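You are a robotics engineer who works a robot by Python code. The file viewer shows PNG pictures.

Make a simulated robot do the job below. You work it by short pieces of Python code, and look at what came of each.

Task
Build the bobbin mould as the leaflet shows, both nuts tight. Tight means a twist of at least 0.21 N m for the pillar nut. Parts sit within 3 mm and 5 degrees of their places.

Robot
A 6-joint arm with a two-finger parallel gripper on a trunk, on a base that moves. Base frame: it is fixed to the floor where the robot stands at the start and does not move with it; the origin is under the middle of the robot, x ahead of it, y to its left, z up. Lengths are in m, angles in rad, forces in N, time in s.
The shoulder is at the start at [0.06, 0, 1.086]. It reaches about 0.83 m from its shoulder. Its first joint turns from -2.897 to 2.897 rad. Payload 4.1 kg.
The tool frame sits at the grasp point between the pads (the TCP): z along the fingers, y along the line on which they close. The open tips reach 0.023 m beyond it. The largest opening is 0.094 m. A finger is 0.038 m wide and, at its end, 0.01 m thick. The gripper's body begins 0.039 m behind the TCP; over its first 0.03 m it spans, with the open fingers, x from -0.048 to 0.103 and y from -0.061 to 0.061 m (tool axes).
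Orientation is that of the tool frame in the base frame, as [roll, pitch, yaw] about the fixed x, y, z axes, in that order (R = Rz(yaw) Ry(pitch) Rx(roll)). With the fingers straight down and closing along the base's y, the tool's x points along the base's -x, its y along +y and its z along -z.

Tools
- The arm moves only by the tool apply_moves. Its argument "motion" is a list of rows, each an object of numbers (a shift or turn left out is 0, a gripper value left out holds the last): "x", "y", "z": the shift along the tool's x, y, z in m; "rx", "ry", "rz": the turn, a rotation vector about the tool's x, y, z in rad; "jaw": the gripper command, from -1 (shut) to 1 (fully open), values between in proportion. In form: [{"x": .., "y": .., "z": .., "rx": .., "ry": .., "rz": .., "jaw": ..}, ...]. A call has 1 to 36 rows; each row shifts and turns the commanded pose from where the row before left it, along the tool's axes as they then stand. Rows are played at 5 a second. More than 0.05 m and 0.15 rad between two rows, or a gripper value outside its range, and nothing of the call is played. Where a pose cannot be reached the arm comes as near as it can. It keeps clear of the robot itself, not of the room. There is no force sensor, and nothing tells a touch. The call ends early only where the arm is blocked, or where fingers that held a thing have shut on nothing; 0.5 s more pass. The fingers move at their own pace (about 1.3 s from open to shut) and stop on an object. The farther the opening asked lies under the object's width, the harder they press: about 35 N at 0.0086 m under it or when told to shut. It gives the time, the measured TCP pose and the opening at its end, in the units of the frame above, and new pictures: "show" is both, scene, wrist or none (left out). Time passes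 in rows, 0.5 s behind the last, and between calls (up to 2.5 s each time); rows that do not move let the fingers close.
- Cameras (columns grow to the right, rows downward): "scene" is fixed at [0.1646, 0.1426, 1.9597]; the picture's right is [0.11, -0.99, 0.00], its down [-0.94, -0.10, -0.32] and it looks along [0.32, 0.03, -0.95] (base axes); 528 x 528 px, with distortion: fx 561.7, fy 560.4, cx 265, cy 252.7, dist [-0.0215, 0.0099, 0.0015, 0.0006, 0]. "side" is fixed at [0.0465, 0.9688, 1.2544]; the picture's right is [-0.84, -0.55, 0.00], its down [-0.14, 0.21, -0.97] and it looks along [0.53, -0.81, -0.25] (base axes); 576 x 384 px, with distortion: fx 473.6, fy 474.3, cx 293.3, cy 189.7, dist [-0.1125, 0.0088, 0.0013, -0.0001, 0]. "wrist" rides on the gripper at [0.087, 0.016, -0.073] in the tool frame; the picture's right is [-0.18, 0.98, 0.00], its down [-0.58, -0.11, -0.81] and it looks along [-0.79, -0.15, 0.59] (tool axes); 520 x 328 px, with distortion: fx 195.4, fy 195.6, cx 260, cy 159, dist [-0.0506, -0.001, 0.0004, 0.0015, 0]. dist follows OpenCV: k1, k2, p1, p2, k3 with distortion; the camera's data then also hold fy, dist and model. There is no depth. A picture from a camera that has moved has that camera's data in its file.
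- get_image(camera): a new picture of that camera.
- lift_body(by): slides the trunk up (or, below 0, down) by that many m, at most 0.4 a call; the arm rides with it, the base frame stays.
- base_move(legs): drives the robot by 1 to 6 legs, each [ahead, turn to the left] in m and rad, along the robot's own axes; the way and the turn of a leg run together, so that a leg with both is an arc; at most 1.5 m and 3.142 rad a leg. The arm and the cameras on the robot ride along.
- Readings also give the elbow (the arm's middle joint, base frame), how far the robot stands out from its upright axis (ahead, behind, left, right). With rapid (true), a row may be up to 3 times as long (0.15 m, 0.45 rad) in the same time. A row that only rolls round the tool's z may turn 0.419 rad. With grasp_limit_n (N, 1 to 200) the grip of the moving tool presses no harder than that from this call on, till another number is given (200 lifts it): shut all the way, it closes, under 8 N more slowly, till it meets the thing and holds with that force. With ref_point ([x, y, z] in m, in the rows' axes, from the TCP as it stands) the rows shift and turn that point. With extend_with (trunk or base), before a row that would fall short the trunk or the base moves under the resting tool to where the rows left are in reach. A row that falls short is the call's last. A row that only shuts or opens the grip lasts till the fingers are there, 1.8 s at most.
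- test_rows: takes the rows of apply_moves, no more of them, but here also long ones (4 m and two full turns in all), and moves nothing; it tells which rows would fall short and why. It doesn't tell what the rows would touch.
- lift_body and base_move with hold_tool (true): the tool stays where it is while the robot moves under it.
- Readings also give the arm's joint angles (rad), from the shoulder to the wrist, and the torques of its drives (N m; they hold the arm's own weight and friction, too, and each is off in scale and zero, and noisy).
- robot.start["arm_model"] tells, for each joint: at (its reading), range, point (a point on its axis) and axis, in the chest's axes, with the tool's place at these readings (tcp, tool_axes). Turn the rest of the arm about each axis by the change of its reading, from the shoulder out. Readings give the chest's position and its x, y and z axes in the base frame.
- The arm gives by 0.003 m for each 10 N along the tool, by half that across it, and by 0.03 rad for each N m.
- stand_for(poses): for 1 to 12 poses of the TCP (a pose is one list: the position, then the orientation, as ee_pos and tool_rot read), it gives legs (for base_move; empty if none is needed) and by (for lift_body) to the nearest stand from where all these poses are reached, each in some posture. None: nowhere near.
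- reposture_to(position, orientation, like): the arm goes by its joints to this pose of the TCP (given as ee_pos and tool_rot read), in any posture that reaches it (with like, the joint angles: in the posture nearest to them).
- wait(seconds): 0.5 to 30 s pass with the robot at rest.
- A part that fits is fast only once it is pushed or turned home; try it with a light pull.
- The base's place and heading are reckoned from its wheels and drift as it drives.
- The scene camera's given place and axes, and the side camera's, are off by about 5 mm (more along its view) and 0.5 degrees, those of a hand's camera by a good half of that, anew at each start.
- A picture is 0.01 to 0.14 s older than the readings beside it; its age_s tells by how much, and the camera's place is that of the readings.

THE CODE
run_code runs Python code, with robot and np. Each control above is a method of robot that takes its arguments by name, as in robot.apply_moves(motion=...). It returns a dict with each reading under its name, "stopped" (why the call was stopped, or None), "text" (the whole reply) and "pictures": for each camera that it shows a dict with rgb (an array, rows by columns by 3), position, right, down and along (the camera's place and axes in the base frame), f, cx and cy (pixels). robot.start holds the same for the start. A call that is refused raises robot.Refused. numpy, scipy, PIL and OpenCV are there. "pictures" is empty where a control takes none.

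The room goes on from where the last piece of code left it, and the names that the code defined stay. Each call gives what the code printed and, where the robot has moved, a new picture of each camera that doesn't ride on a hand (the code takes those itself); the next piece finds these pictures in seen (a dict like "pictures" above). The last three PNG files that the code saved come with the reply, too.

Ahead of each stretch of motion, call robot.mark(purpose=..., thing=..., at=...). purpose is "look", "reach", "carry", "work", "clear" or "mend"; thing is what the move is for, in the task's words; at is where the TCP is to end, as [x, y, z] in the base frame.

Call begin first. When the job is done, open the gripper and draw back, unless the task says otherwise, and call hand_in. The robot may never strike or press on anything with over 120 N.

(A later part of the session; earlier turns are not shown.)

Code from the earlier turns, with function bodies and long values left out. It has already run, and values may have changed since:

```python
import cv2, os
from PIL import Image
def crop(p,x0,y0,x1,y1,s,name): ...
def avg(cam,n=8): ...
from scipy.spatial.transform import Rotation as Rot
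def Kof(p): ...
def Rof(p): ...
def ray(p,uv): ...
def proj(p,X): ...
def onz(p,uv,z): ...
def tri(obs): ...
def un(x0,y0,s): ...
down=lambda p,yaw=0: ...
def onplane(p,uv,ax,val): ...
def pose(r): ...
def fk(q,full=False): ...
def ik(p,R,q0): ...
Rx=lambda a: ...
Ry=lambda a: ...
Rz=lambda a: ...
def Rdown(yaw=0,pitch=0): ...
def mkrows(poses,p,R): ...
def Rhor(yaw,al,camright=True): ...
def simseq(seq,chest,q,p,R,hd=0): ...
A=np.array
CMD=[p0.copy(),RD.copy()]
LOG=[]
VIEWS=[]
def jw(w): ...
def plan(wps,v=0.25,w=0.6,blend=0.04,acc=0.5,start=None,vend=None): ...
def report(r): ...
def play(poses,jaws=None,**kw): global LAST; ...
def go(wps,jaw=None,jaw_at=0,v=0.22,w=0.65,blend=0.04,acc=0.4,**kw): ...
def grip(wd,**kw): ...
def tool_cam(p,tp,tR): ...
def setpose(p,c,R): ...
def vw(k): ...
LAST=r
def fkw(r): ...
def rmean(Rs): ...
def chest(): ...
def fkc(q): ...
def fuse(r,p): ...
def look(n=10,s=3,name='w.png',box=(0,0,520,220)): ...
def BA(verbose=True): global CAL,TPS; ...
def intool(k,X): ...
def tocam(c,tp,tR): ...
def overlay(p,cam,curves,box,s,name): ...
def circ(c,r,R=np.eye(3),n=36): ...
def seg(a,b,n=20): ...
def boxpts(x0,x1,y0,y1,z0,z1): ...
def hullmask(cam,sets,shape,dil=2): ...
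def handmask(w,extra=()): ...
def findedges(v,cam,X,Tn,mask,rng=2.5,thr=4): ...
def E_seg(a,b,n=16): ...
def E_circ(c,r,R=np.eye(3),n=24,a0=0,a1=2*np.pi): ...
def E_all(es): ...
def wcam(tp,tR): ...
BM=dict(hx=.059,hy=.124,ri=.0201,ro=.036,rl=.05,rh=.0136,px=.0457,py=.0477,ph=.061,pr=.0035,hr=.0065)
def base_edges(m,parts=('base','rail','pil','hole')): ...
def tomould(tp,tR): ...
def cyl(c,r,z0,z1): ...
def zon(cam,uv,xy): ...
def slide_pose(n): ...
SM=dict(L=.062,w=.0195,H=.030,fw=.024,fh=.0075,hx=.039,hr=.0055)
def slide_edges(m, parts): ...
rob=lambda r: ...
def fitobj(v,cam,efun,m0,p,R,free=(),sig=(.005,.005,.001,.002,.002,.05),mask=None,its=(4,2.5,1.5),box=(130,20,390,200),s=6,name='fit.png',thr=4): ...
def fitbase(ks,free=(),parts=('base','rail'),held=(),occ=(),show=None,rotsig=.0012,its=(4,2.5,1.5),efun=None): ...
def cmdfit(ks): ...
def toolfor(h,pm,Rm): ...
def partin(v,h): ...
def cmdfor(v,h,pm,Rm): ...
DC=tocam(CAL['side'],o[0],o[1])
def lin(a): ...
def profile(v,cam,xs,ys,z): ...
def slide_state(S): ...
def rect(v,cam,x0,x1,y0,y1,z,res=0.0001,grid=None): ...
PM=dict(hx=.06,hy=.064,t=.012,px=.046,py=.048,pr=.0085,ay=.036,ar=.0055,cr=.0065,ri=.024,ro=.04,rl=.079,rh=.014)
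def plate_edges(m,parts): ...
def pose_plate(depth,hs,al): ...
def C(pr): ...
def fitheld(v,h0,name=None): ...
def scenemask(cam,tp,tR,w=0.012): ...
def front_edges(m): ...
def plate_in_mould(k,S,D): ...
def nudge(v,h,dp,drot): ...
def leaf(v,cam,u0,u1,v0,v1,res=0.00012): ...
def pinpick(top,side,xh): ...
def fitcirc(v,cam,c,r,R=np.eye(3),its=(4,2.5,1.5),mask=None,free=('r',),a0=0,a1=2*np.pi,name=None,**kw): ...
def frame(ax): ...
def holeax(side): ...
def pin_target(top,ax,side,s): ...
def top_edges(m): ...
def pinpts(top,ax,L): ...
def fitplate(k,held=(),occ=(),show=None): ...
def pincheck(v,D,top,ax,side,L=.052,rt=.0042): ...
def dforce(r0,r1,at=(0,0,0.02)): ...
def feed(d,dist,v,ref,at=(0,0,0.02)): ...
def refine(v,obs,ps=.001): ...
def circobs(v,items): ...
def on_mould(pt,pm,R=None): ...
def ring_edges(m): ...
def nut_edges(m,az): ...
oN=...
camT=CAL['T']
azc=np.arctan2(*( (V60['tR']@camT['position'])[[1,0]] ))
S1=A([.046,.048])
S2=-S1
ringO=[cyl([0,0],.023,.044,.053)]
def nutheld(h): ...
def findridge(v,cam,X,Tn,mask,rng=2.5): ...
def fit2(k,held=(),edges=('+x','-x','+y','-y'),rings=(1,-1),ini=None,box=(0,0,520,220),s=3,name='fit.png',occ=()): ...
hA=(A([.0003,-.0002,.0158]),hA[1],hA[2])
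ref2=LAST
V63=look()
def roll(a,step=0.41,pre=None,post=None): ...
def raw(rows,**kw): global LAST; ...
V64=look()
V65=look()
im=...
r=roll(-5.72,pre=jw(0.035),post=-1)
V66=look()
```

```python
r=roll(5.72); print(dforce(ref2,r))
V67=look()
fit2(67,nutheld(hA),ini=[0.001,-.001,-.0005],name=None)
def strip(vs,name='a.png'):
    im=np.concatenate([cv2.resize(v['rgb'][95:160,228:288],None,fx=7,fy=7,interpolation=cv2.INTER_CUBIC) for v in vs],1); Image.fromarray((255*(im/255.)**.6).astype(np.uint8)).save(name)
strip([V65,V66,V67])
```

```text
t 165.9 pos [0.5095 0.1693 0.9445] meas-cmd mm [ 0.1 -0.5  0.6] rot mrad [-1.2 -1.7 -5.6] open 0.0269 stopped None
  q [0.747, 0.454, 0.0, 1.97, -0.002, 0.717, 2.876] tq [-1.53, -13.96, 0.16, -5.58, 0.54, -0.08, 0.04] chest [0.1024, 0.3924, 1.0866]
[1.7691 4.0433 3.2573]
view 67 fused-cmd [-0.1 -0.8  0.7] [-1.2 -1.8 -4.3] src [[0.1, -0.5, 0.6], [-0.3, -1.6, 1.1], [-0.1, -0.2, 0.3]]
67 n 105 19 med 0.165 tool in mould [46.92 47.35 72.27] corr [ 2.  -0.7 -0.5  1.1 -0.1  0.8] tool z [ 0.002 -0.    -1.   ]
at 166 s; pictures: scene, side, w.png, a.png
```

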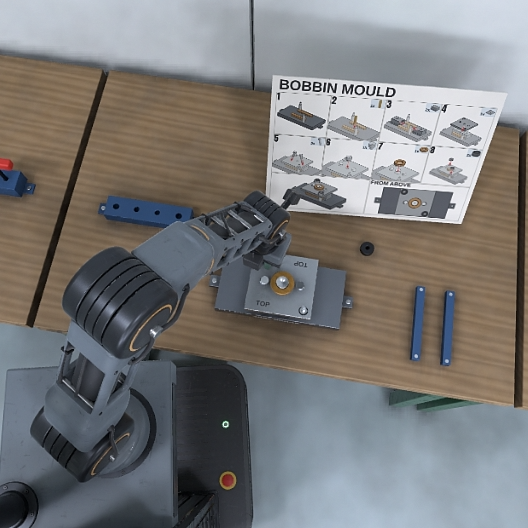

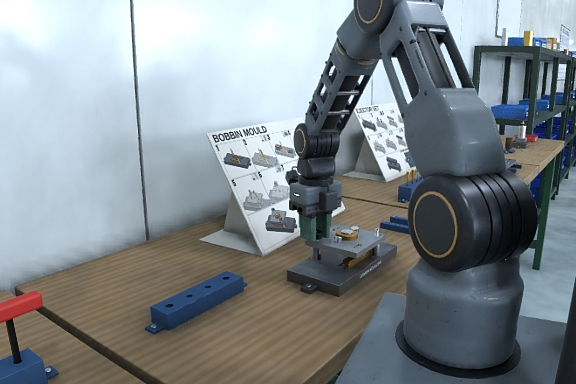

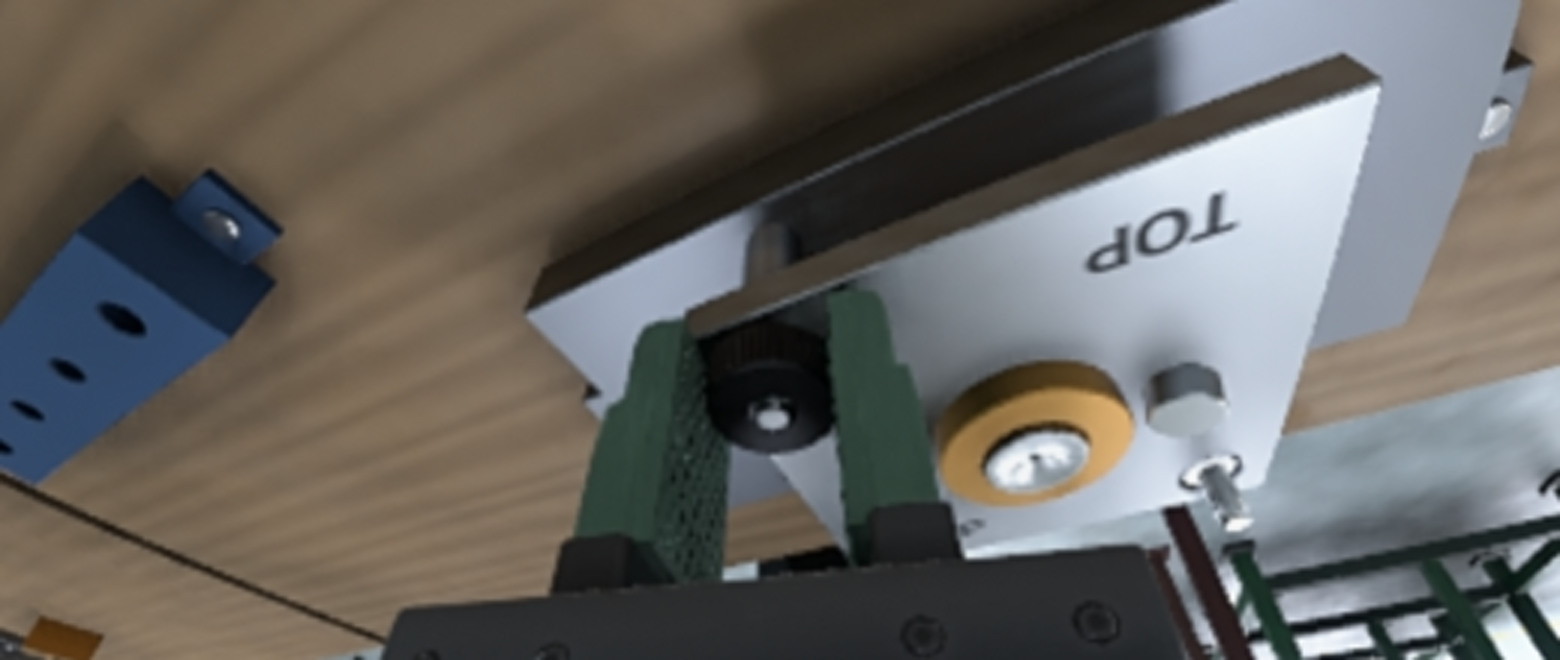

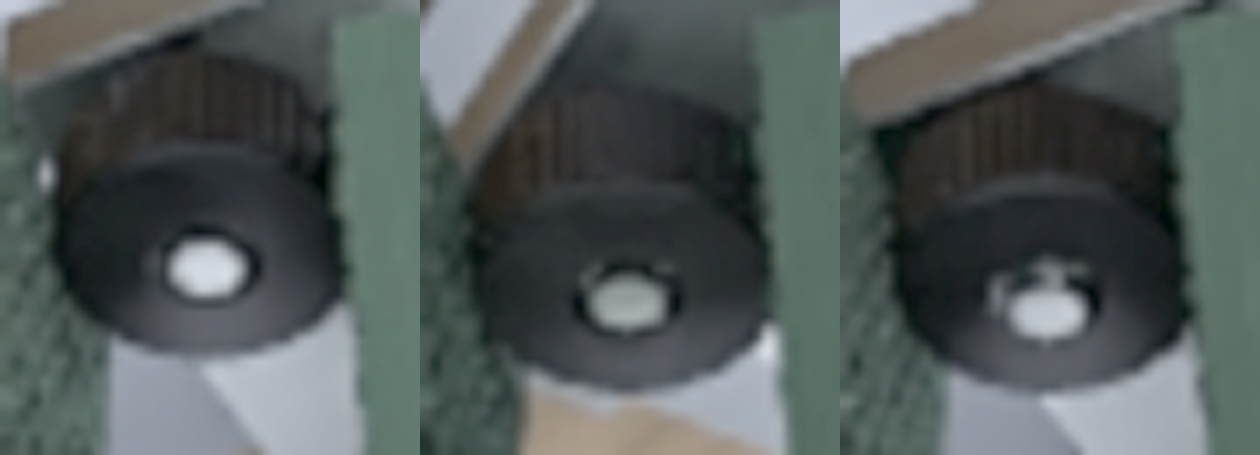

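```python
def cycle(back=5.72,fwd=5.72,op=0.035):
    n=int(np.ceil(back/.41)); m=int(np.ceil(fwd/.41))
    return raw([dict(jaw=jw(op))]+[dict(rz=-back/n)]*n+[dict(jaw=-1)]+[dict(rz=fwd/m)]*m)
r=cycle(); print(dforce(ref2,r))
V68=look(); fit2(68,nutheld(hA),ini=[0.001,-.001,-.0005],name=None)
if r['joint torques'][-1]<0.15:
    r=cycle(); print(dforce(ref2,r))
    V69=look(); fit2(69,nutheld(hA),ini=[0.001,-.001,-.0005],name=None)
strip(VIEWS[67:])
pd=avg('side',8); overlay(pd,DC,[circ([*S1,.056],.0137,np.eye(3),30),circ([*S1,.044],.0137,np.eye(3),30)],(295,215,345,255),18,'d.png')
```

```text
t 173.9 pos [0.509  0.1695 0.9439] meas-cmd mm [-0.4 -0.3 -0. ] rot mrad [ 1.   4.9 -4.6] open 0.0267 stopped None
  q [0.747, 0.456, 0.0, 1.969, -0.005, 0.721, 2.88] tq [-1.09, -14.17, 0.03, -7.23, 0.36, -0.55, 0.02] chest [0.1022, 0.3927, 1.0866]
[3.6047 1.5741 3.8058]
view 68 fused-cmd [-0.7 -0.3 -0.5] [ 0.7  5.4 -4.5] src [[-0.4, -0.3, -0.0], [-0.8, -0.4, -1.2], [-0.8, -0.2, -0.2]]
68 n 109 22 med 0.165 tool in mould [46.09 47.59 71.53] corr [ 1.8 -0.9 -0.1 -0.   0.2 -0.2] tool z [-0.0057  0.0003 -1.    ]
t 181.4 pos [0.5093 0.1694 0.9443] meas-cmd mm [-0.1 -0.4  0.4] rot mrad [  0.9   0.8 -12.6] open 0.0267 stopped None
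  q [0.749, 0.454, 0.0, 1.97, 0.002, 0.721, 2.88] tq [-0.9, -13.94, 0.1, -5.45, 0.4, 0.01, 0.02] chest [0.1025, 0.3925, 1.0866]
[0.7576 3.1158 3.4134]
view 69 fused-cmd [-0.6 -0.2  0.4] [  2.7   0.9 -12. ] src [[-0.1, -0.4, 0.4], [-0.8, 0.1, 0.4], [-0.9, -0.1, 0.3]]
69 n 106 19 med 0.153 tool in mould [46.45 47.27 71.79] corr [ 2.1 -1.4 -0.7  0.9  1.5  3. ] tool z [-0.0026  0.0036 -1.    ]
at 181 s; pictures: scene, side, w.png, a.png, d.png
```

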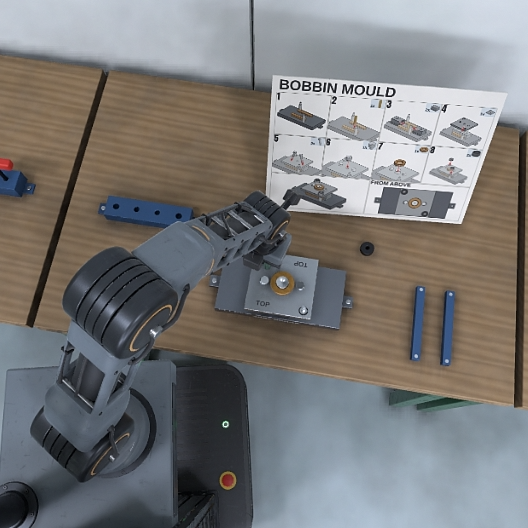

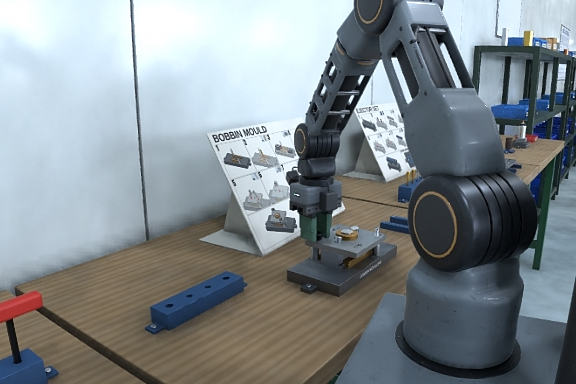

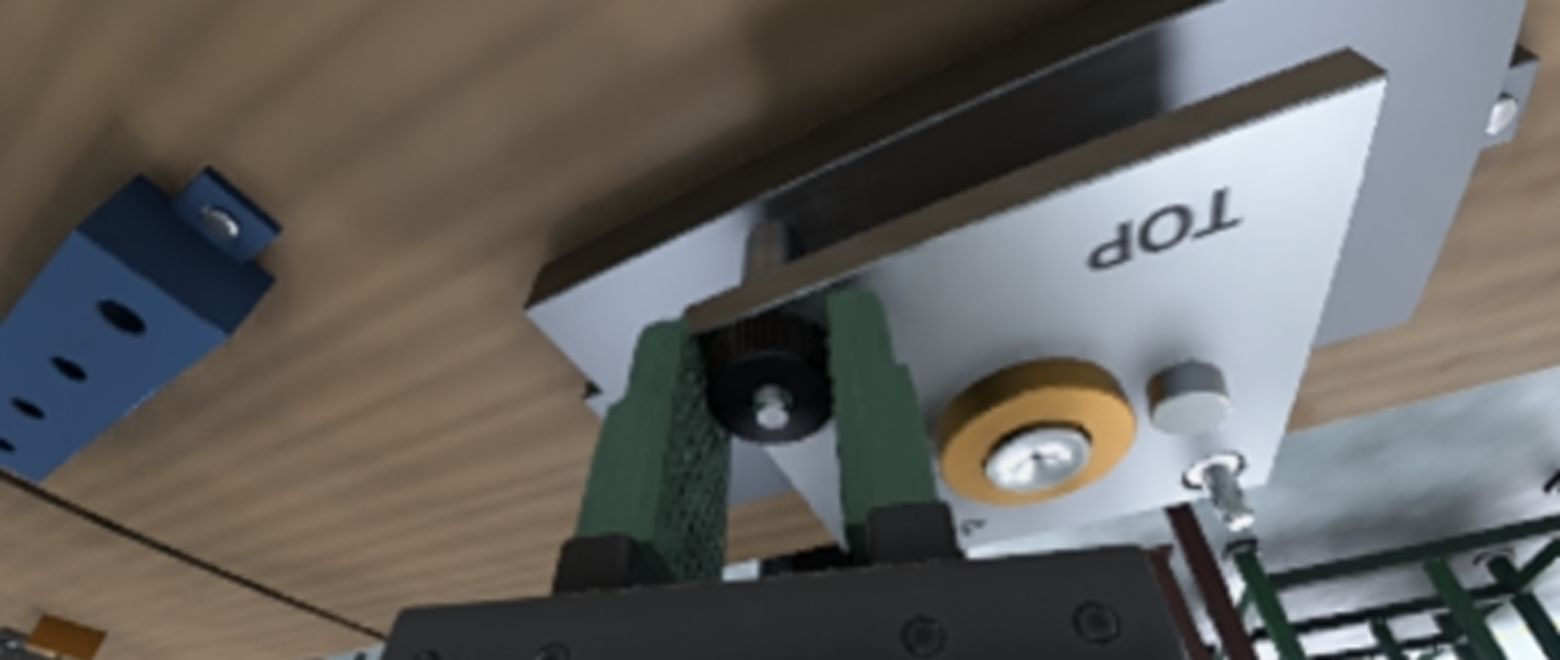

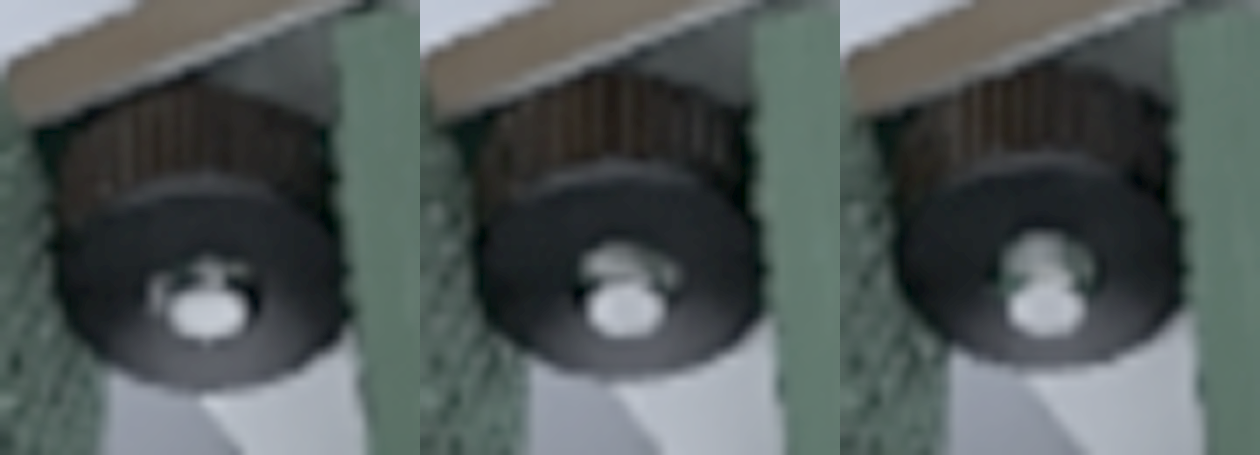

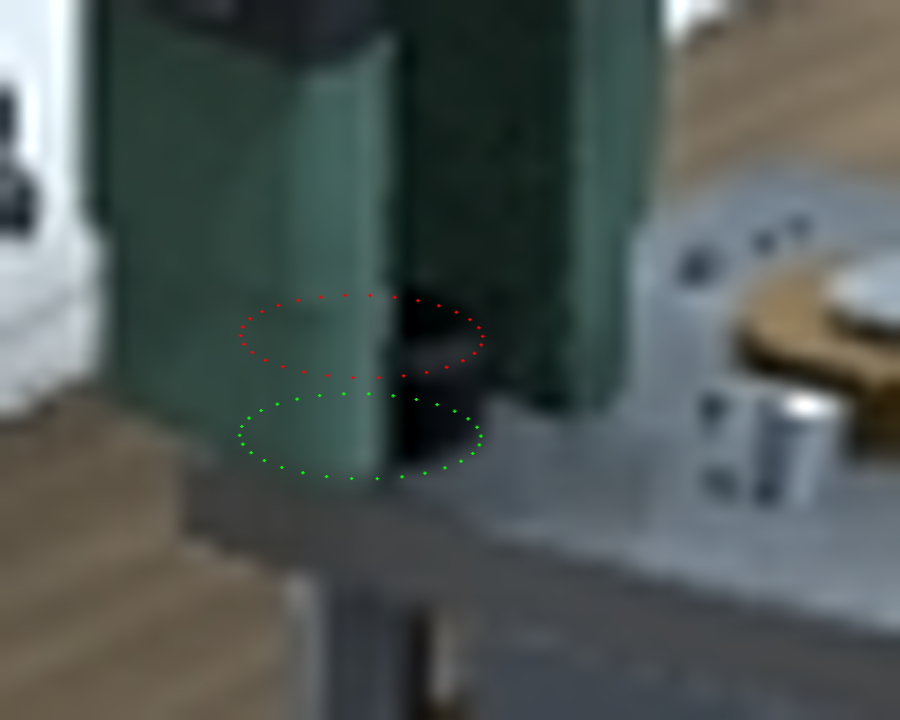

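```python
r=cycle(fwd=3.28); print(dforce(ref2,r))
if r['joint torques'][-1]<0.15:
    r=roll(2.44); print(dforce(ref2,r))
V70=look(); fit2(70,nutheld(hA),ini=[0.001,-.001,-.0005],name=None)
strip(VIEWS[68:])
```

```text
t 188.2 pos [0.5095 0.1692 0.9452] meas-cmd mm [ 0.1 -0.6  1.3] rot mrad [-5.8  1.8 -0.6] open 0.0267 stopped None
  q [0.744, 0.452, 0.0, 1.97, -0.009, 0.716, 0.442] tq [-1.56, -12.89, 0.04, -3.79, 0.64, 0.51, 0.1] chest [0.1012, 0.3926, 1.0853]
[-0.7395  5.955   1.6623]
t 189.8 pos [0.5091 0.1696 0.9447] meas-cmd mm [-0.3 -0.2  0.8] rot mrad [-1.2  4.6  1.4] open 0.0266 stopped None
  q [0.745, 0.454, 0.0, 1.969, -0.005, 0.721, 2.876] tq [-0.55, -14.03, 0.07, -4.73, 0.44, 0.26, 0.14] chest [0.1014, 0.3927, 1.0853]
[-0.6817  3.6225  3.6629]
view 70 fused-cmd [-0.2 -0.1  0.6] [-1.4  3.6  0.6] src [[-0.3, -0.2, 0.8], [-0.2, -0.4, 0.3], [-0.1, 0.3, 0.6]]
70 n 73 17 med 0.373 tool in mould [44.19 47.37 70.63] corr [-0.5 -1.4 -2.   0.9 -1.8  0.4] tool z [-0.0018 -0.0007 -1.    ]
at 190 s; pictures: scene, side, w.png, a.png
```

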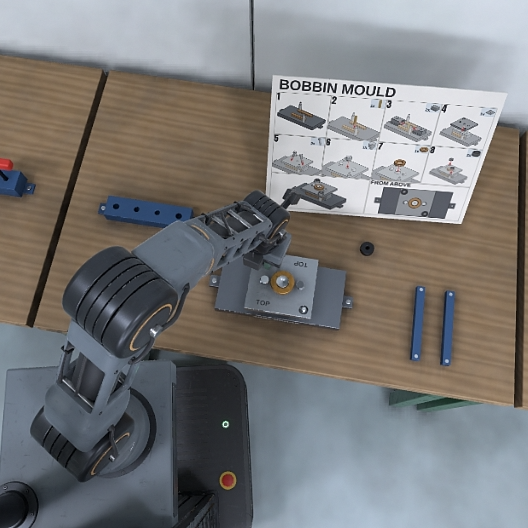

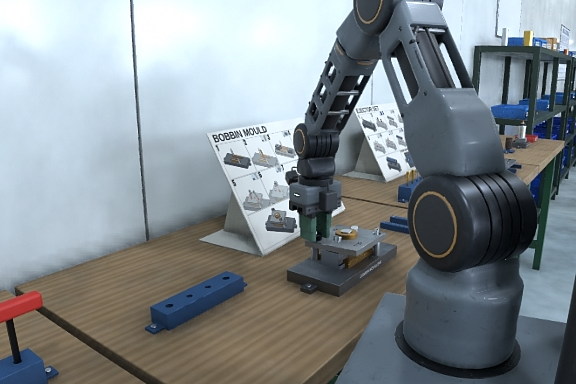

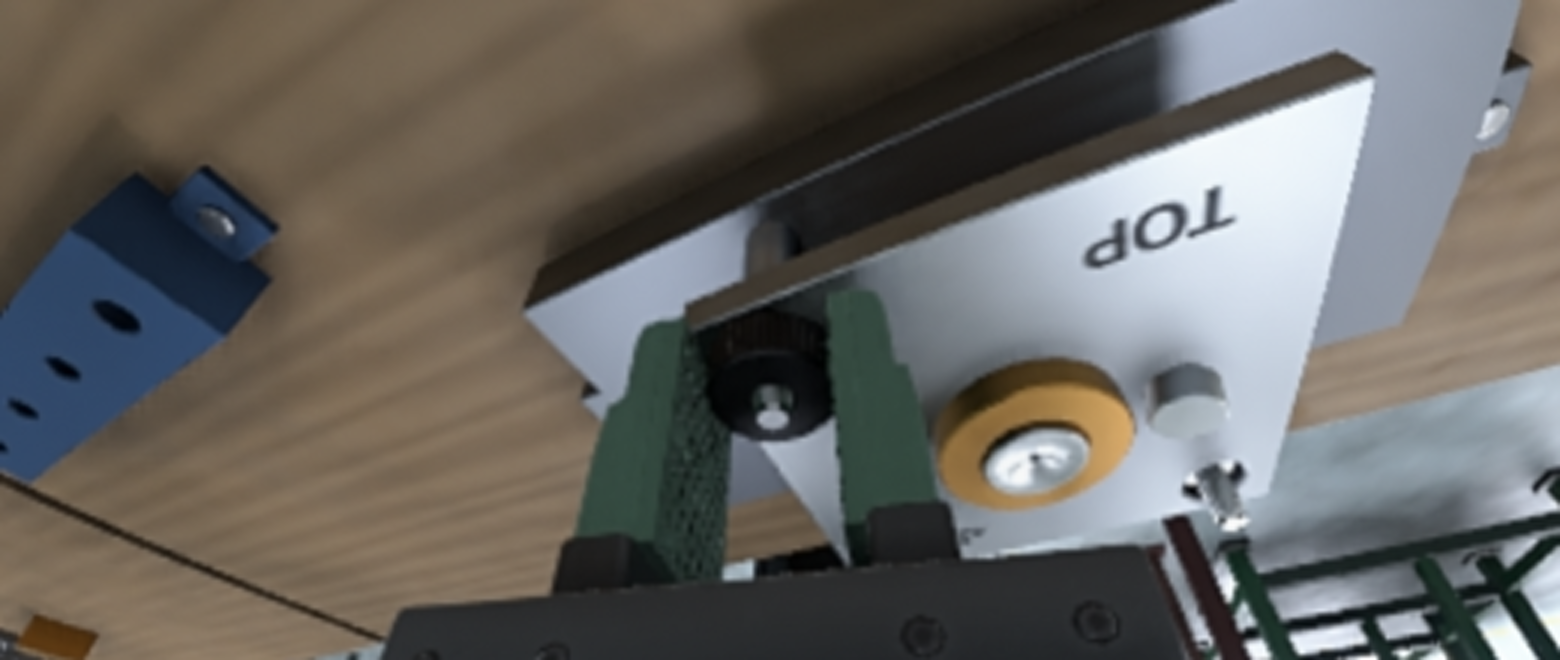

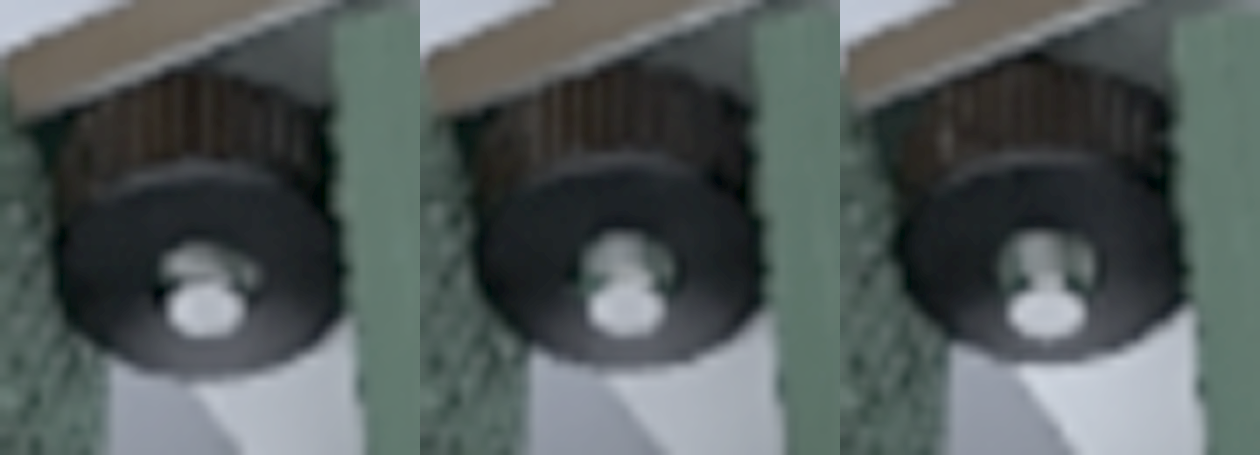

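```python
pd2=avg('side',10)
im=np.concatenate([cv2.resize(v['rgb'][215:275,300:392],None,fx=12,fy=12,interpolation=cv2.INTER_CUBIC) for v in (pd,pd2)],0); Image.fromarray(im).save('d.png')
im=np.concatenate([cv2.resize(v['rgb'][100:190,300:450],None,fx=8,fy=8,interpolation=cv2.INTER_CUBIC) for v in (V68,V70)],0); Image.fromarray(im).save('b.png')
print([robot.get_image(camera='wrist').get('joint torques') for i in range(3)])
```

```text
[None, None, None]
at 190 s; pictures: d.png, b.png
```

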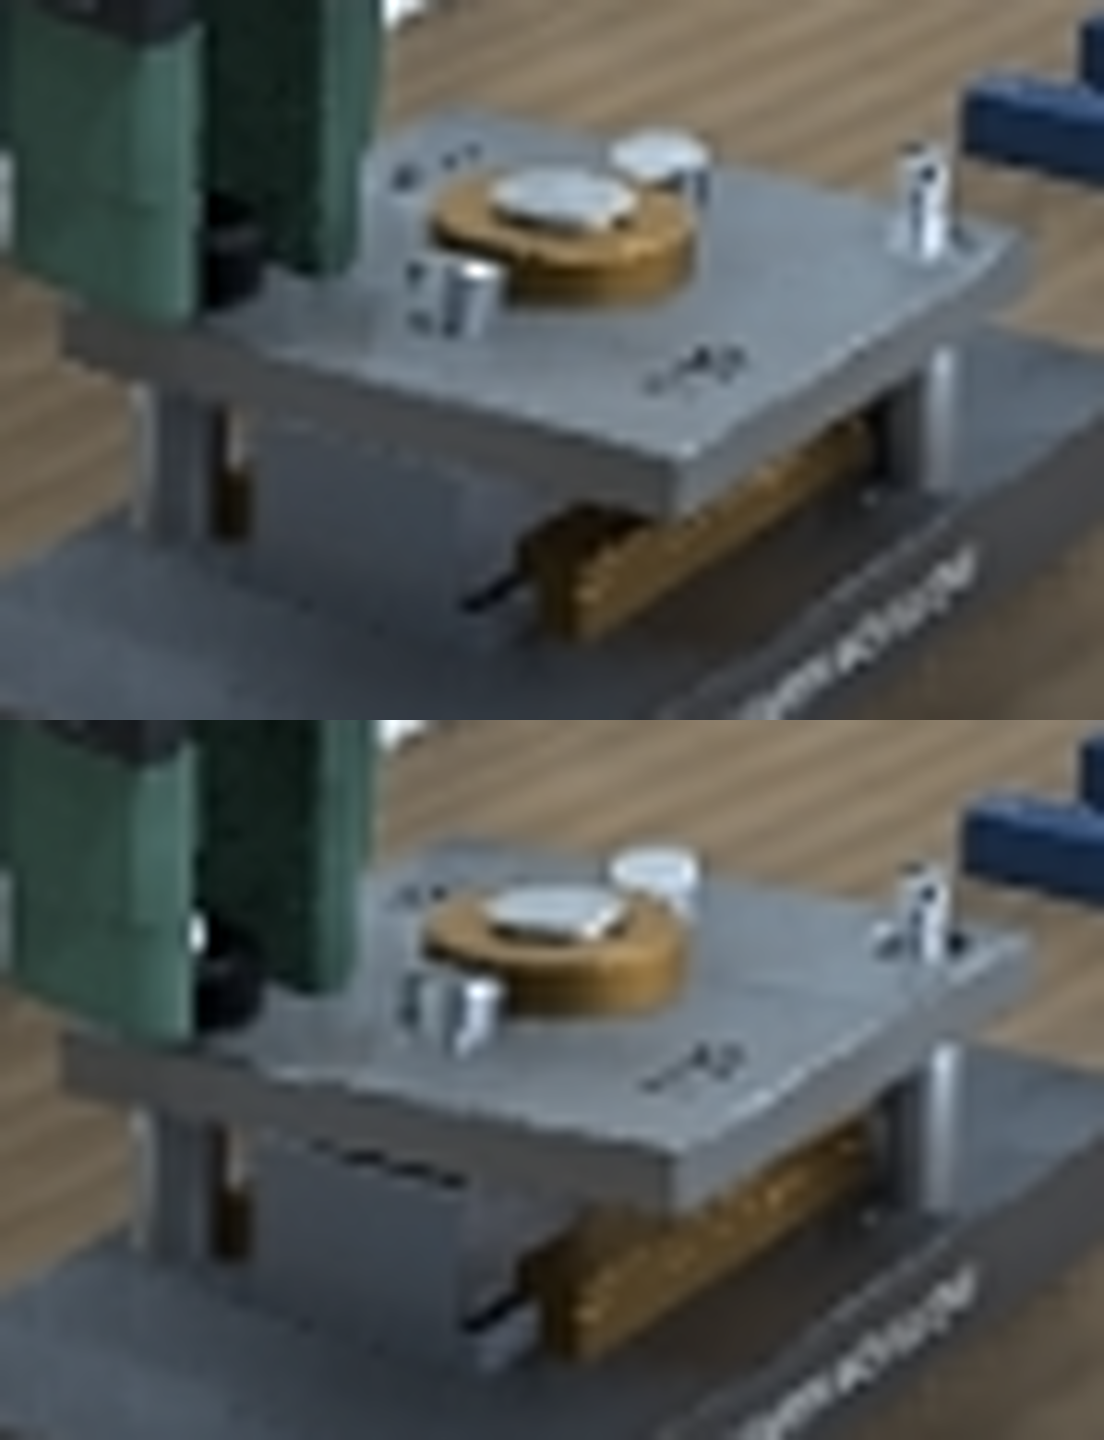

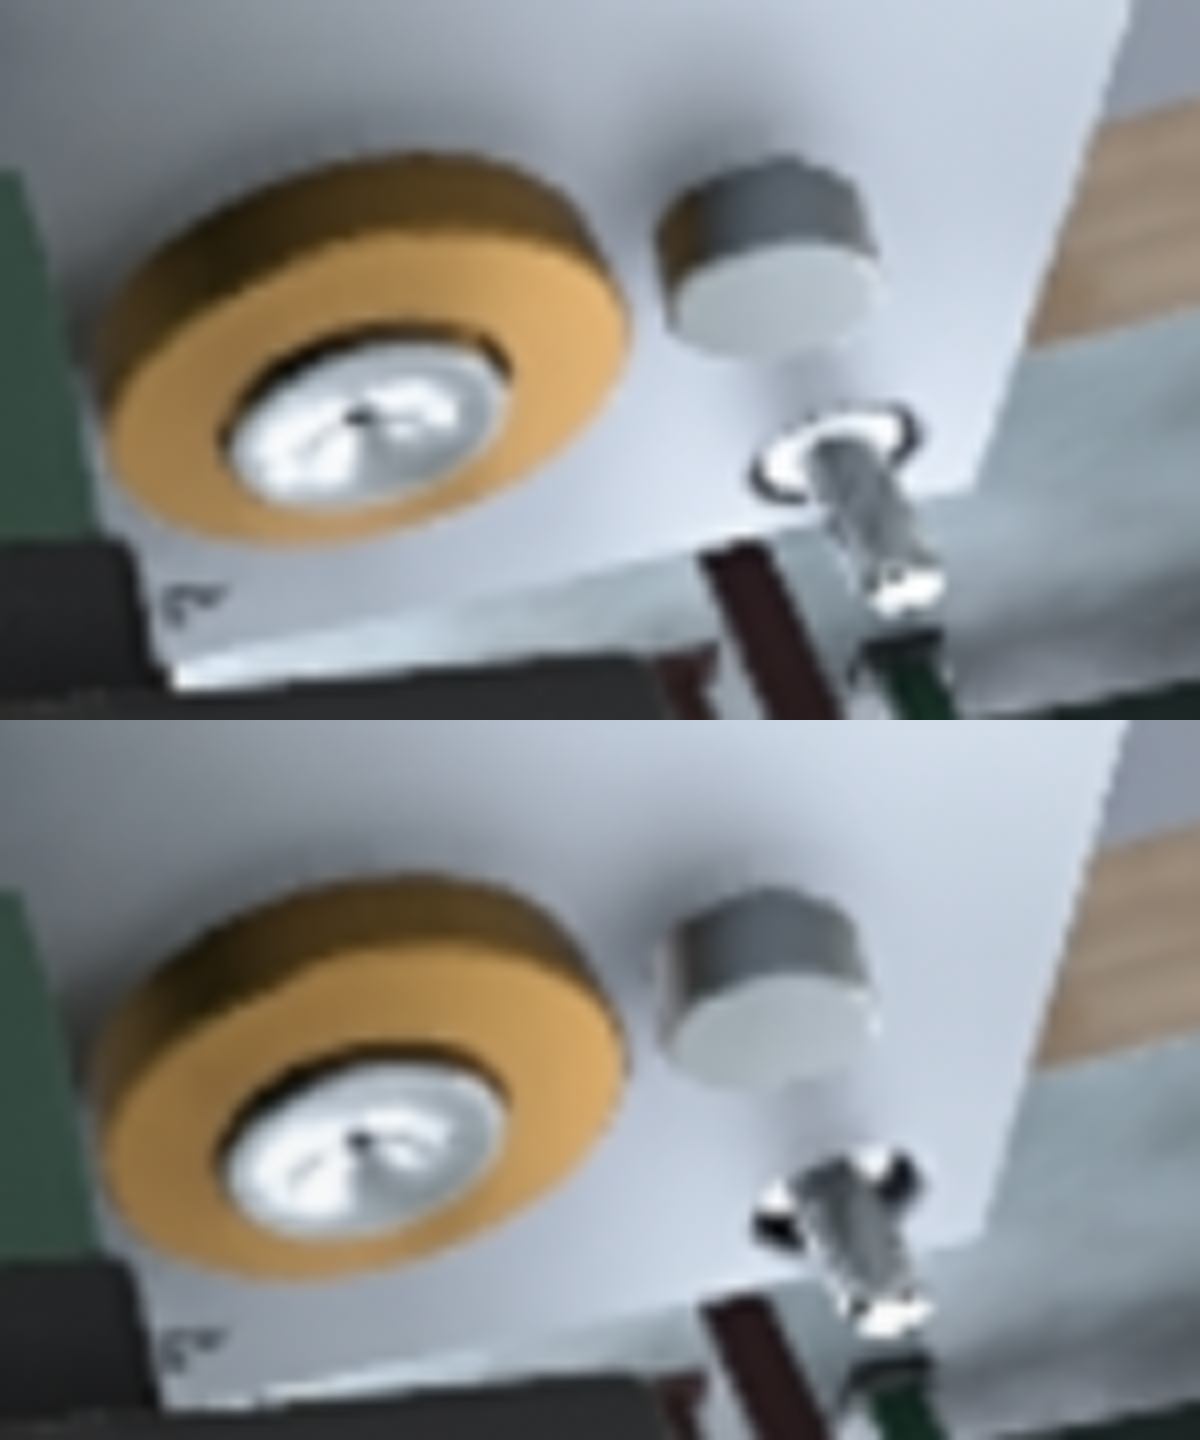

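```python
print(BM)
for k in (65,67,68,69,70):
    v=VIEWS[k]; mold=v['m']
    fitbase([k],parts=('base',),held=nutheld(hA),occ=[boxpts(-.062,.062,-.066,.066,.028,.049),boxpts(-.04,.04,-.065,.065,0,.03)],show=k if k==70 else None)
    v['mb']=v['m']; v['m']=mold
try: print(SM)
except Exception as e: print(e)
```

```text
{'hx': 0.06, 'hy': 0.125, 'ri': 0.02015, 'ro': 0.03615, 'rl': 0.0501, 'rh': 0.0142, 'px': 0.0457, 'py': 0.0477, 'ph': 0.061, 'pr': 0.0035, 'hr': 0.0065}
n 81 med res px 0.203 {}
65 tool in mould mm [45.76 47.74 76.89] corr [ 1.4 -0.7  0.3 -0.1  0.3 -0.6]
n 79 med res px 0.118 {}
67 tool in mould mm [46.38 47.57 72.26] corr [ 1.5 -0.5 -0.5 -0.2  0.2 -0.9]
n 80 med res px 0.171 {}
68 tool in mould mm [45.4  47.69 71.67] corr [ 1.1 -0.8  0.  -0.3 -0.1 -1.3]
n 79 med res px 0.186 {}
69 tool in mould mm [45.8  47.55 72.19] corr [ 1.5 -1.1 -0.3  0.6  0.3  1.1]
n 78 med res px 0.162 {}
70 tool in mould mm [46.31 47.63 72.16] corr [ 1.6 -1.1 -0.5 -0.2  0.2 -0.9]
{'L': 0.0655, 'w': 0.02, 'H': 0.0315, 'fw': 0.025, 'fh': 0.0075, 'hx': 0.04, 'hr': 0.0052}
at 190 s; pictures: fit.png
```

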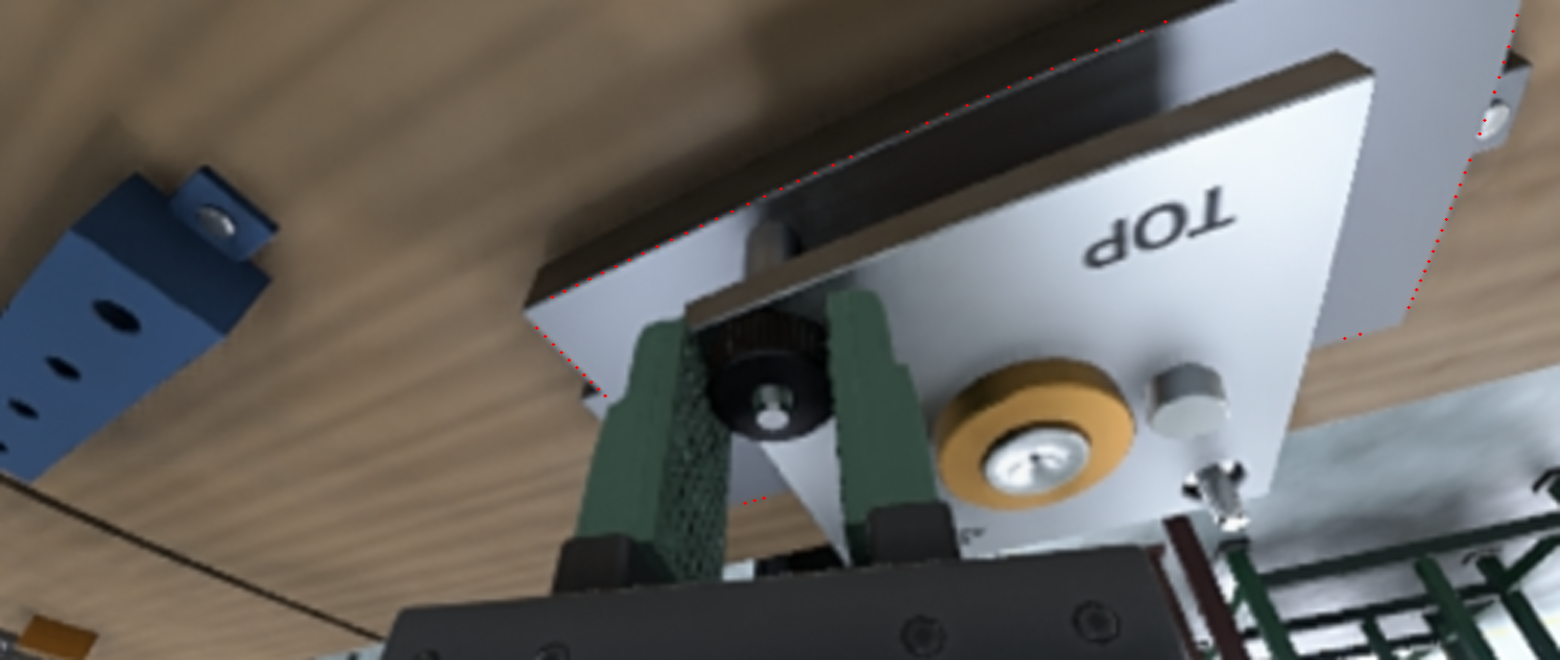

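```python
def plate_pose(k,ry0=0.0,name=None):
    v=VIEWS[k]; cam=wcam(*v['mb'])
    mk=handmask(v['open'],nutheld(hA))|hullmask(cam,[cyl([g*.046,g*.048],.004,.044,.062) for g in(1,-1)]+ringO+[cyl([0,g*.038],.008,.044,.056) for g in(1,-1)],(328,520))
    return fitobj(v,cam,lambda m:plate_edges(m,('top',)),PM,A([0,0,.044+.02*ry0]),Ry(ry0),sig=(.001,.001,.002,.03,.03,.01),mask=mk,name=name,box=(200,0,480,200),s=5)
def nut_edges2(m,az): return E_all([E_circ([0,0,0],m['ro']-.0007,n=24,a0=az+2.2,a1=az+4.1),E_circ([0,0,-m['t']+.0005],m['ro'],n=24,a0=az-1.2,a1=az+1.2)])
def nut_z(k,S,z0,name=None,key='mb'):
    v=VIEWS[k]; cam=wcam(*v[key]); d=cam['position'][:2]-S; az=np.arctan2(d[1],d[0])
    return fitobj(v,cam,lambda m:nut_edges2(m,az),oN[2],A([*S,z0]),np.eye(3),sig=(.0002,.0002,.003,.003,.003,.001),name=name,box=(215,75,305,160),s=10,its=(2.5,1.5))
for k,z in((65,.061),(67,.060),(68,.0588),(69,.0577),(70,.0566)):
    print(k); o=plate_pose(k,0.05 if k==70 else 0,'b.png' if k==70 else None); nut_z(k,S1,z,'c.png' if k==70 else None)
```

```text
65
n 80 med 0.1 {} p [-0.0006  0.0007  0.0441] rot [-0.0168  0.0006 -0.0023]
n 28 med 0.093 {} p [0.0461 0.0479 0.0611] rot [0.0001 0.0004 0.    ]
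67
n 80 med 0.103 {} p [-0.0007  0.0007  0.044 ] rot [-0.0172  0.0004 -0.0015]
n 27 med 0.104 {} p [0.0461 0.048  0.0601] rot [0.0003 0.0003 0.    ]
68
n 82 med 0.105 {} p [-0.0006  0.0006  0.0441] rot [-0.0147  0.001  -0.0028]
n 30 med 0.137 {} p [0.0462 0.0479 0.0589] rot [0.0003 0.0008 0.    ]
69
n 80 med 0.122 {} p [-0.0006  0.0008  0.0442] rot [-0.0155  0.0004 -0.0057]
n 32 med 0.128 {} p [0.0461 0.0479 0.0577] rot [0.0002 0.0004 0.    ]
70
n 75 med 0.105 {} p [0.0001 0.0011 0.045 ] rot [-0.0249  0.0502 -0.0012]
n 26 med 0.106 {} p [0.0461 0.0479 0.0566] rot [0.0004 0.0005 0.    ]
at 190 s; pictures: b.png, c.png
```

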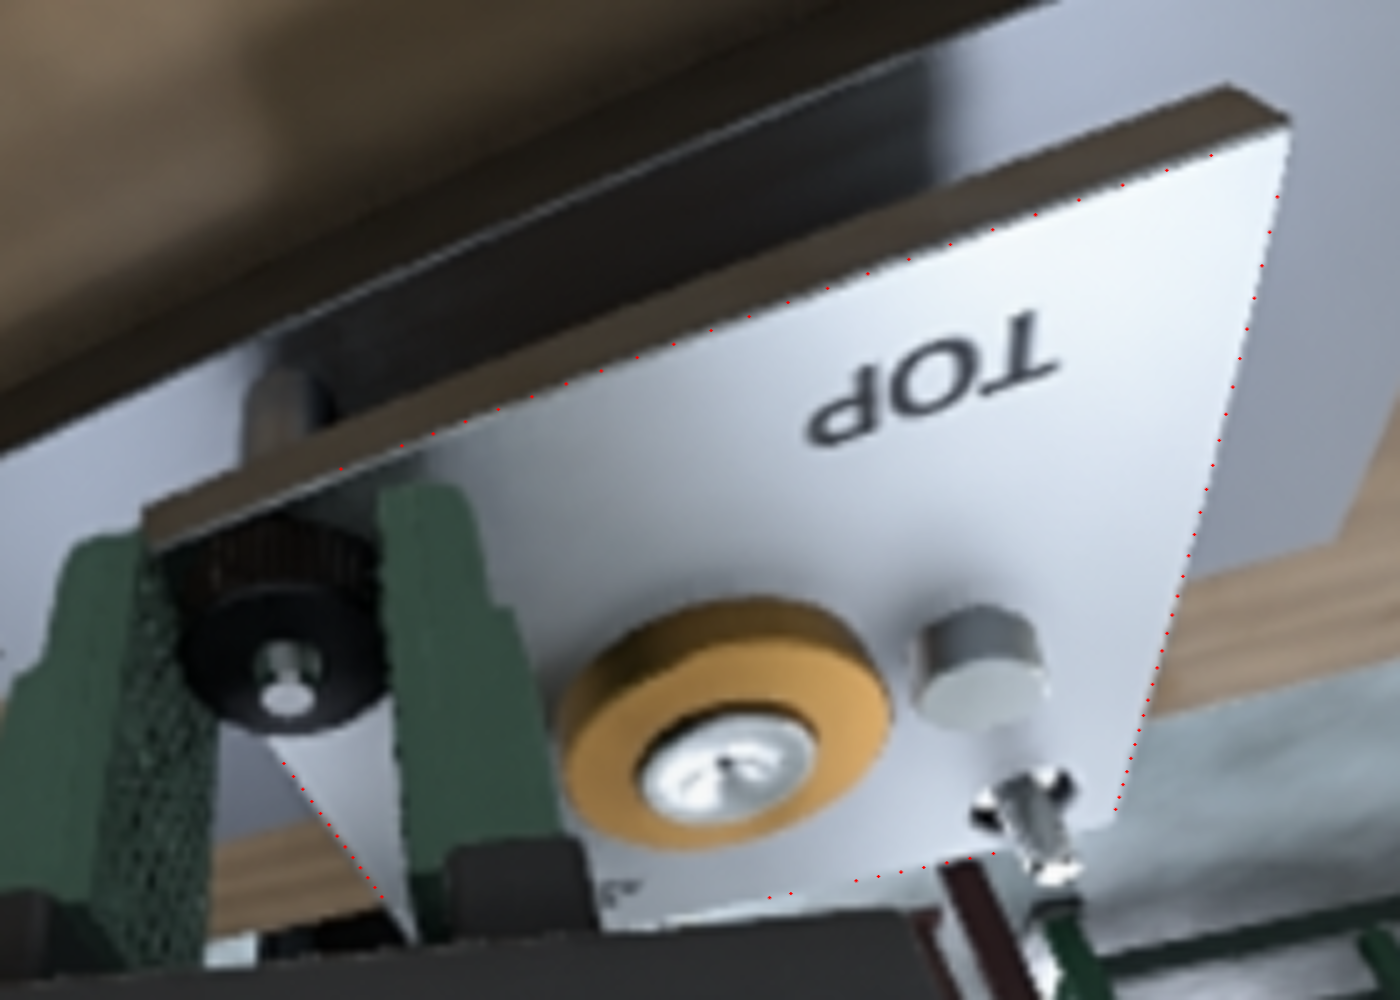

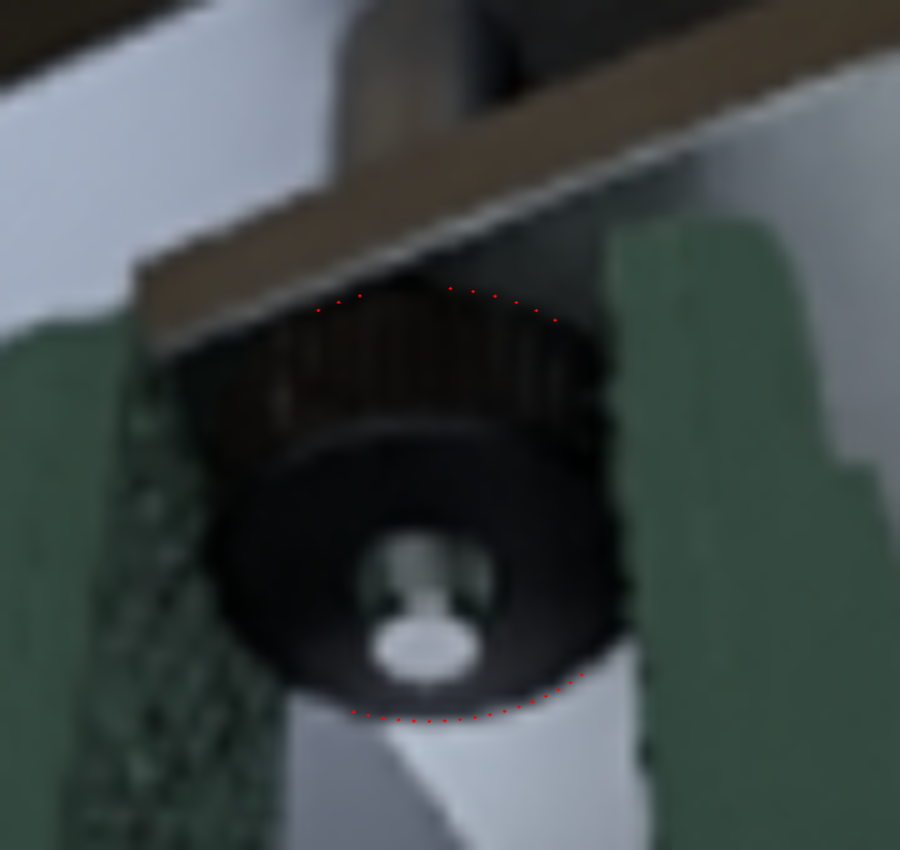

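```python
for k,z in((63,.0622),(64,.0617),(65,.061),(66,.061)):
    print(k, VIEWS[k]['m'][0]); nut_z(k,S1,z,None,'m')
# stud tip circle in each view
rays=[]
for k in (63,64,65,66,67):
    v=VIEWS[k]; cam=wcam(*v['m'])
    c,r_=fitcirc(v,cam,[*S1,.062],.003,its=(2,1.5),mask=np.zeros((328,520),np.uint8))
    d=c-cam['position']; rays.append((cam['position'],d/np.linalg.norm(d)))
def tri(rays):
    M=sum(np.eye(3)-np.outer(d,d) for o,d in rays); b=sum((np.eye(3)-np.outer(d,d))@o for o,d in rays); return np.linalg.solve(M,b)
print('stud1 tip',tri(rays)*1e3, tri(rays[:2])*1e3, tri(rays[1:3])*1e3)
rays2=[]
for k in (61,62,63,64,66):
    v=VIEWS[k]; cam=wcam(*v['m'])
    c,r_=fitcirc(v,cam,[*S2,.062],.003,its=(2,1.5),mask=np.zeros((328,520),np.uint8))
    d=c-cam['position']; rays2.append((cam['position'],d/np.linalg.norm(d)))
print('stud2 tip',tri(rays2)*1e3)
print([(l[2]['t'],l[2]['chest position'][2]) for l in LOG])
```

```text
63 [0.0456 0.0477 0.078 ]
n 27 med 0.15 {} p [0.046  0.0478 0.0617] rot [0.0003 0.0004 0.    ]
64 [0.0469 0.0485 0.0776]
n 34 med 0.102 {} p [0.0462 0.0482 0.0617] rot [ 0.     -0.0001 -0.    ]
65 [0.0464 0.0475 0.0767]
n 30 med 0.181 {} p [0.0462 0.0478 0.0603] rot [0.0003 0.001  0.    ]
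66 [0.0462 0.047  0.0731]
n 27 med 0.185 {} p [0.046  0.0478 0.0605] rot [0.0005 0.0006 0.    ]
n 40 med 0.052 {'r': 3.13} p [0.0463 0.0472 0.062 ] rot [ 0. -0. -0.]
n 40 med 0.109 {'r': 3.05} p [0.0463 0.0484 0.062 ] rot [-0.  0.  0.]
n 40 med 0.113 {'r': 3.11} p [0.0471 0.0475 0.062 ] rot [ 0.  0. -0.]
n 40 med 0.067 {'r': 3.02} p [0.0464 0.047  0.062 ] rot [-0. -0. -0.]
n 40 med 0.063 {'r': 2.99} p [0.0467 0.0477 0.062 ] rot [ 0. -0. -0.]
stud1 tip [46.2756 47.818  61.4313] [46.3065 47.8878 61.5628] [46.6756 47.8529 61.438 ]
n 40 med 0.09 {'r': 2.93} p [-0.0454 -0.0479  0.062 ] rot [-0.  0. -0.]
n 40 med 0.08 {'r': 2.94} p [-0.0454 -0.0481  0.062 ] rot [-0.  0.  0.]
n 40 med 0.063 {'r': 3.0} p [-0.0456 -0.0483  0.062 ] rot [-0.  0.  0.]
n 39 med 0.083 {'r': 2.82} p [-0.0458 -0.0477  0.062 ] rot [-0.  0. -0.]
n 40 med 0.086 {'r': 2.97} p [-0.0453 -0.0484  0.062 ] rot [-0.  0. -0.]
stud2 tip [-45.8988 -48.2394  61.6801]
[(3.5, 1.0859), (15.3, 1.0866), (17.2, 1.0866), (20.8, 1.0866), (22.2, 1.0866), (23.3, 1.0859), (24.1, 1.0857), (25.1, 1.0862), (25.7, 1.0864), (26.9, 1.0865), (28.6, 1.0865), (29.4, 1.087), (33.0, 1.0871), (34.8, 1.0871), (36.8, 1.0871), (41.6, 1.0871), (43.0, 1.0871), (44.6, 1.0871), (45.5, 1.087), (46.5, 1.0871), (50.7, 1.0871), (52.6, 1.0871), (56.8, 1.0871), (58.2, 1.0862), (59.3, 1.0852), (60.3, 1.0852), (61.8, 1.0852), (62.9, 1.0852), (63.5, 1.0852), (64.6, 1.0851), (68.6, 1.0852), (70.1, 1.0852), (71.9, 1.0852), (73.9, 1.0852), (75.9, 1.0856), (80.3, 1.0859), (81.6, 1.0859), (82.8, 1.086), (83.8, 1.0861), (85.6, 1.086), (90.5, 1.086), (92.1, 1.086), (95.8, 1.086), (96.8, 1.086), (98.0, 1.086), (99.4, 1.086), (100.2, 1.0869), (101.1, 1.0868), (104.6, 1.0869), (106.3, 1.0869), (110.1, 1.0869), (110.9, 1.0869), (112.1, 1.0869), (113.2, 1.0869), (114.8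, 1.0869), (115.4, 1.087), (116.5, 1.0868), (119.1, 1.0869), (121.0, 1.0869), (124.2, 1.0869), (125.3, 1.0869), (126.3, 1.0871), (127.2, 1.0868), (130.3, 1.0869), (132.5, 1.0869), (135.7, 1.0869), (136.4, 1.0869), (137.3, 1.0869), (138.4, 1.087), (139.3, 1.0868), (143.4, 1.0869), (145.3, 1.0869), (149.1, 1.0869), (150.2, 1.0869), (150.8, 1.0869), (151.5, 1.0869), (152.1, 1.0869), (152.9, 1.0869), (153.4, 1.0869), (153.9, 1.0867), (154.4, 1.0867), (156.3, 1.0866), (158.1, 1.0866), (162.6, 1.0866), (165.9, 1.0866), (173.9, 1.0866), (181.4, 1.0866), (188.2, 1.0853), (189.8, 1.0853)]
at 190 s; pictures: none, as the robot has not moved
```

```python
robot.mark(purpose='mend',thing='first nut',at=on_mould([0,0,0],[*S1,0.073])[0].tolist())
r=roll(-3.25); print(dforce(ref2,r))
V71=look()
pd3=avg('side',10)
im=np.concatenate([cv2.resize(v['rgb'][220:270,300:392],None,fx=10,fy=10,interpolation=cv2.INTER_CUBIC) for v in (pd,pd3)],0); Image.fromarray(im).save('d.png')
```

```text
t 191.8 pos [0.5095 0.1694 0.9454] meas-cmd mm [ 0.1 -0.4  1.5] rot mrad [ -2.5   0.6 -11.6] open 0.0266 stopped None
  q [0.747, 0.452, 0.0, 1.969, -0.003, 0.719, -0.365] tq [-0.54, -12.81, 0.12, -4.37, 0.08, 0.32, -0.03] chest [0.1013, 0.3928, 1.0853]
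[-1.3879  2.4682  1.4764]
view 71 fused-cmd [ 0.4 -0.7  1.5] [ -2.6   0.4 -11.8] src [[0.1, -0.4, 1.5], [1.0, -1.2, 1.5], [0.1, -0.5, 1.4]]
at 192 s; pictures: scene, side, w.png, d.png
```

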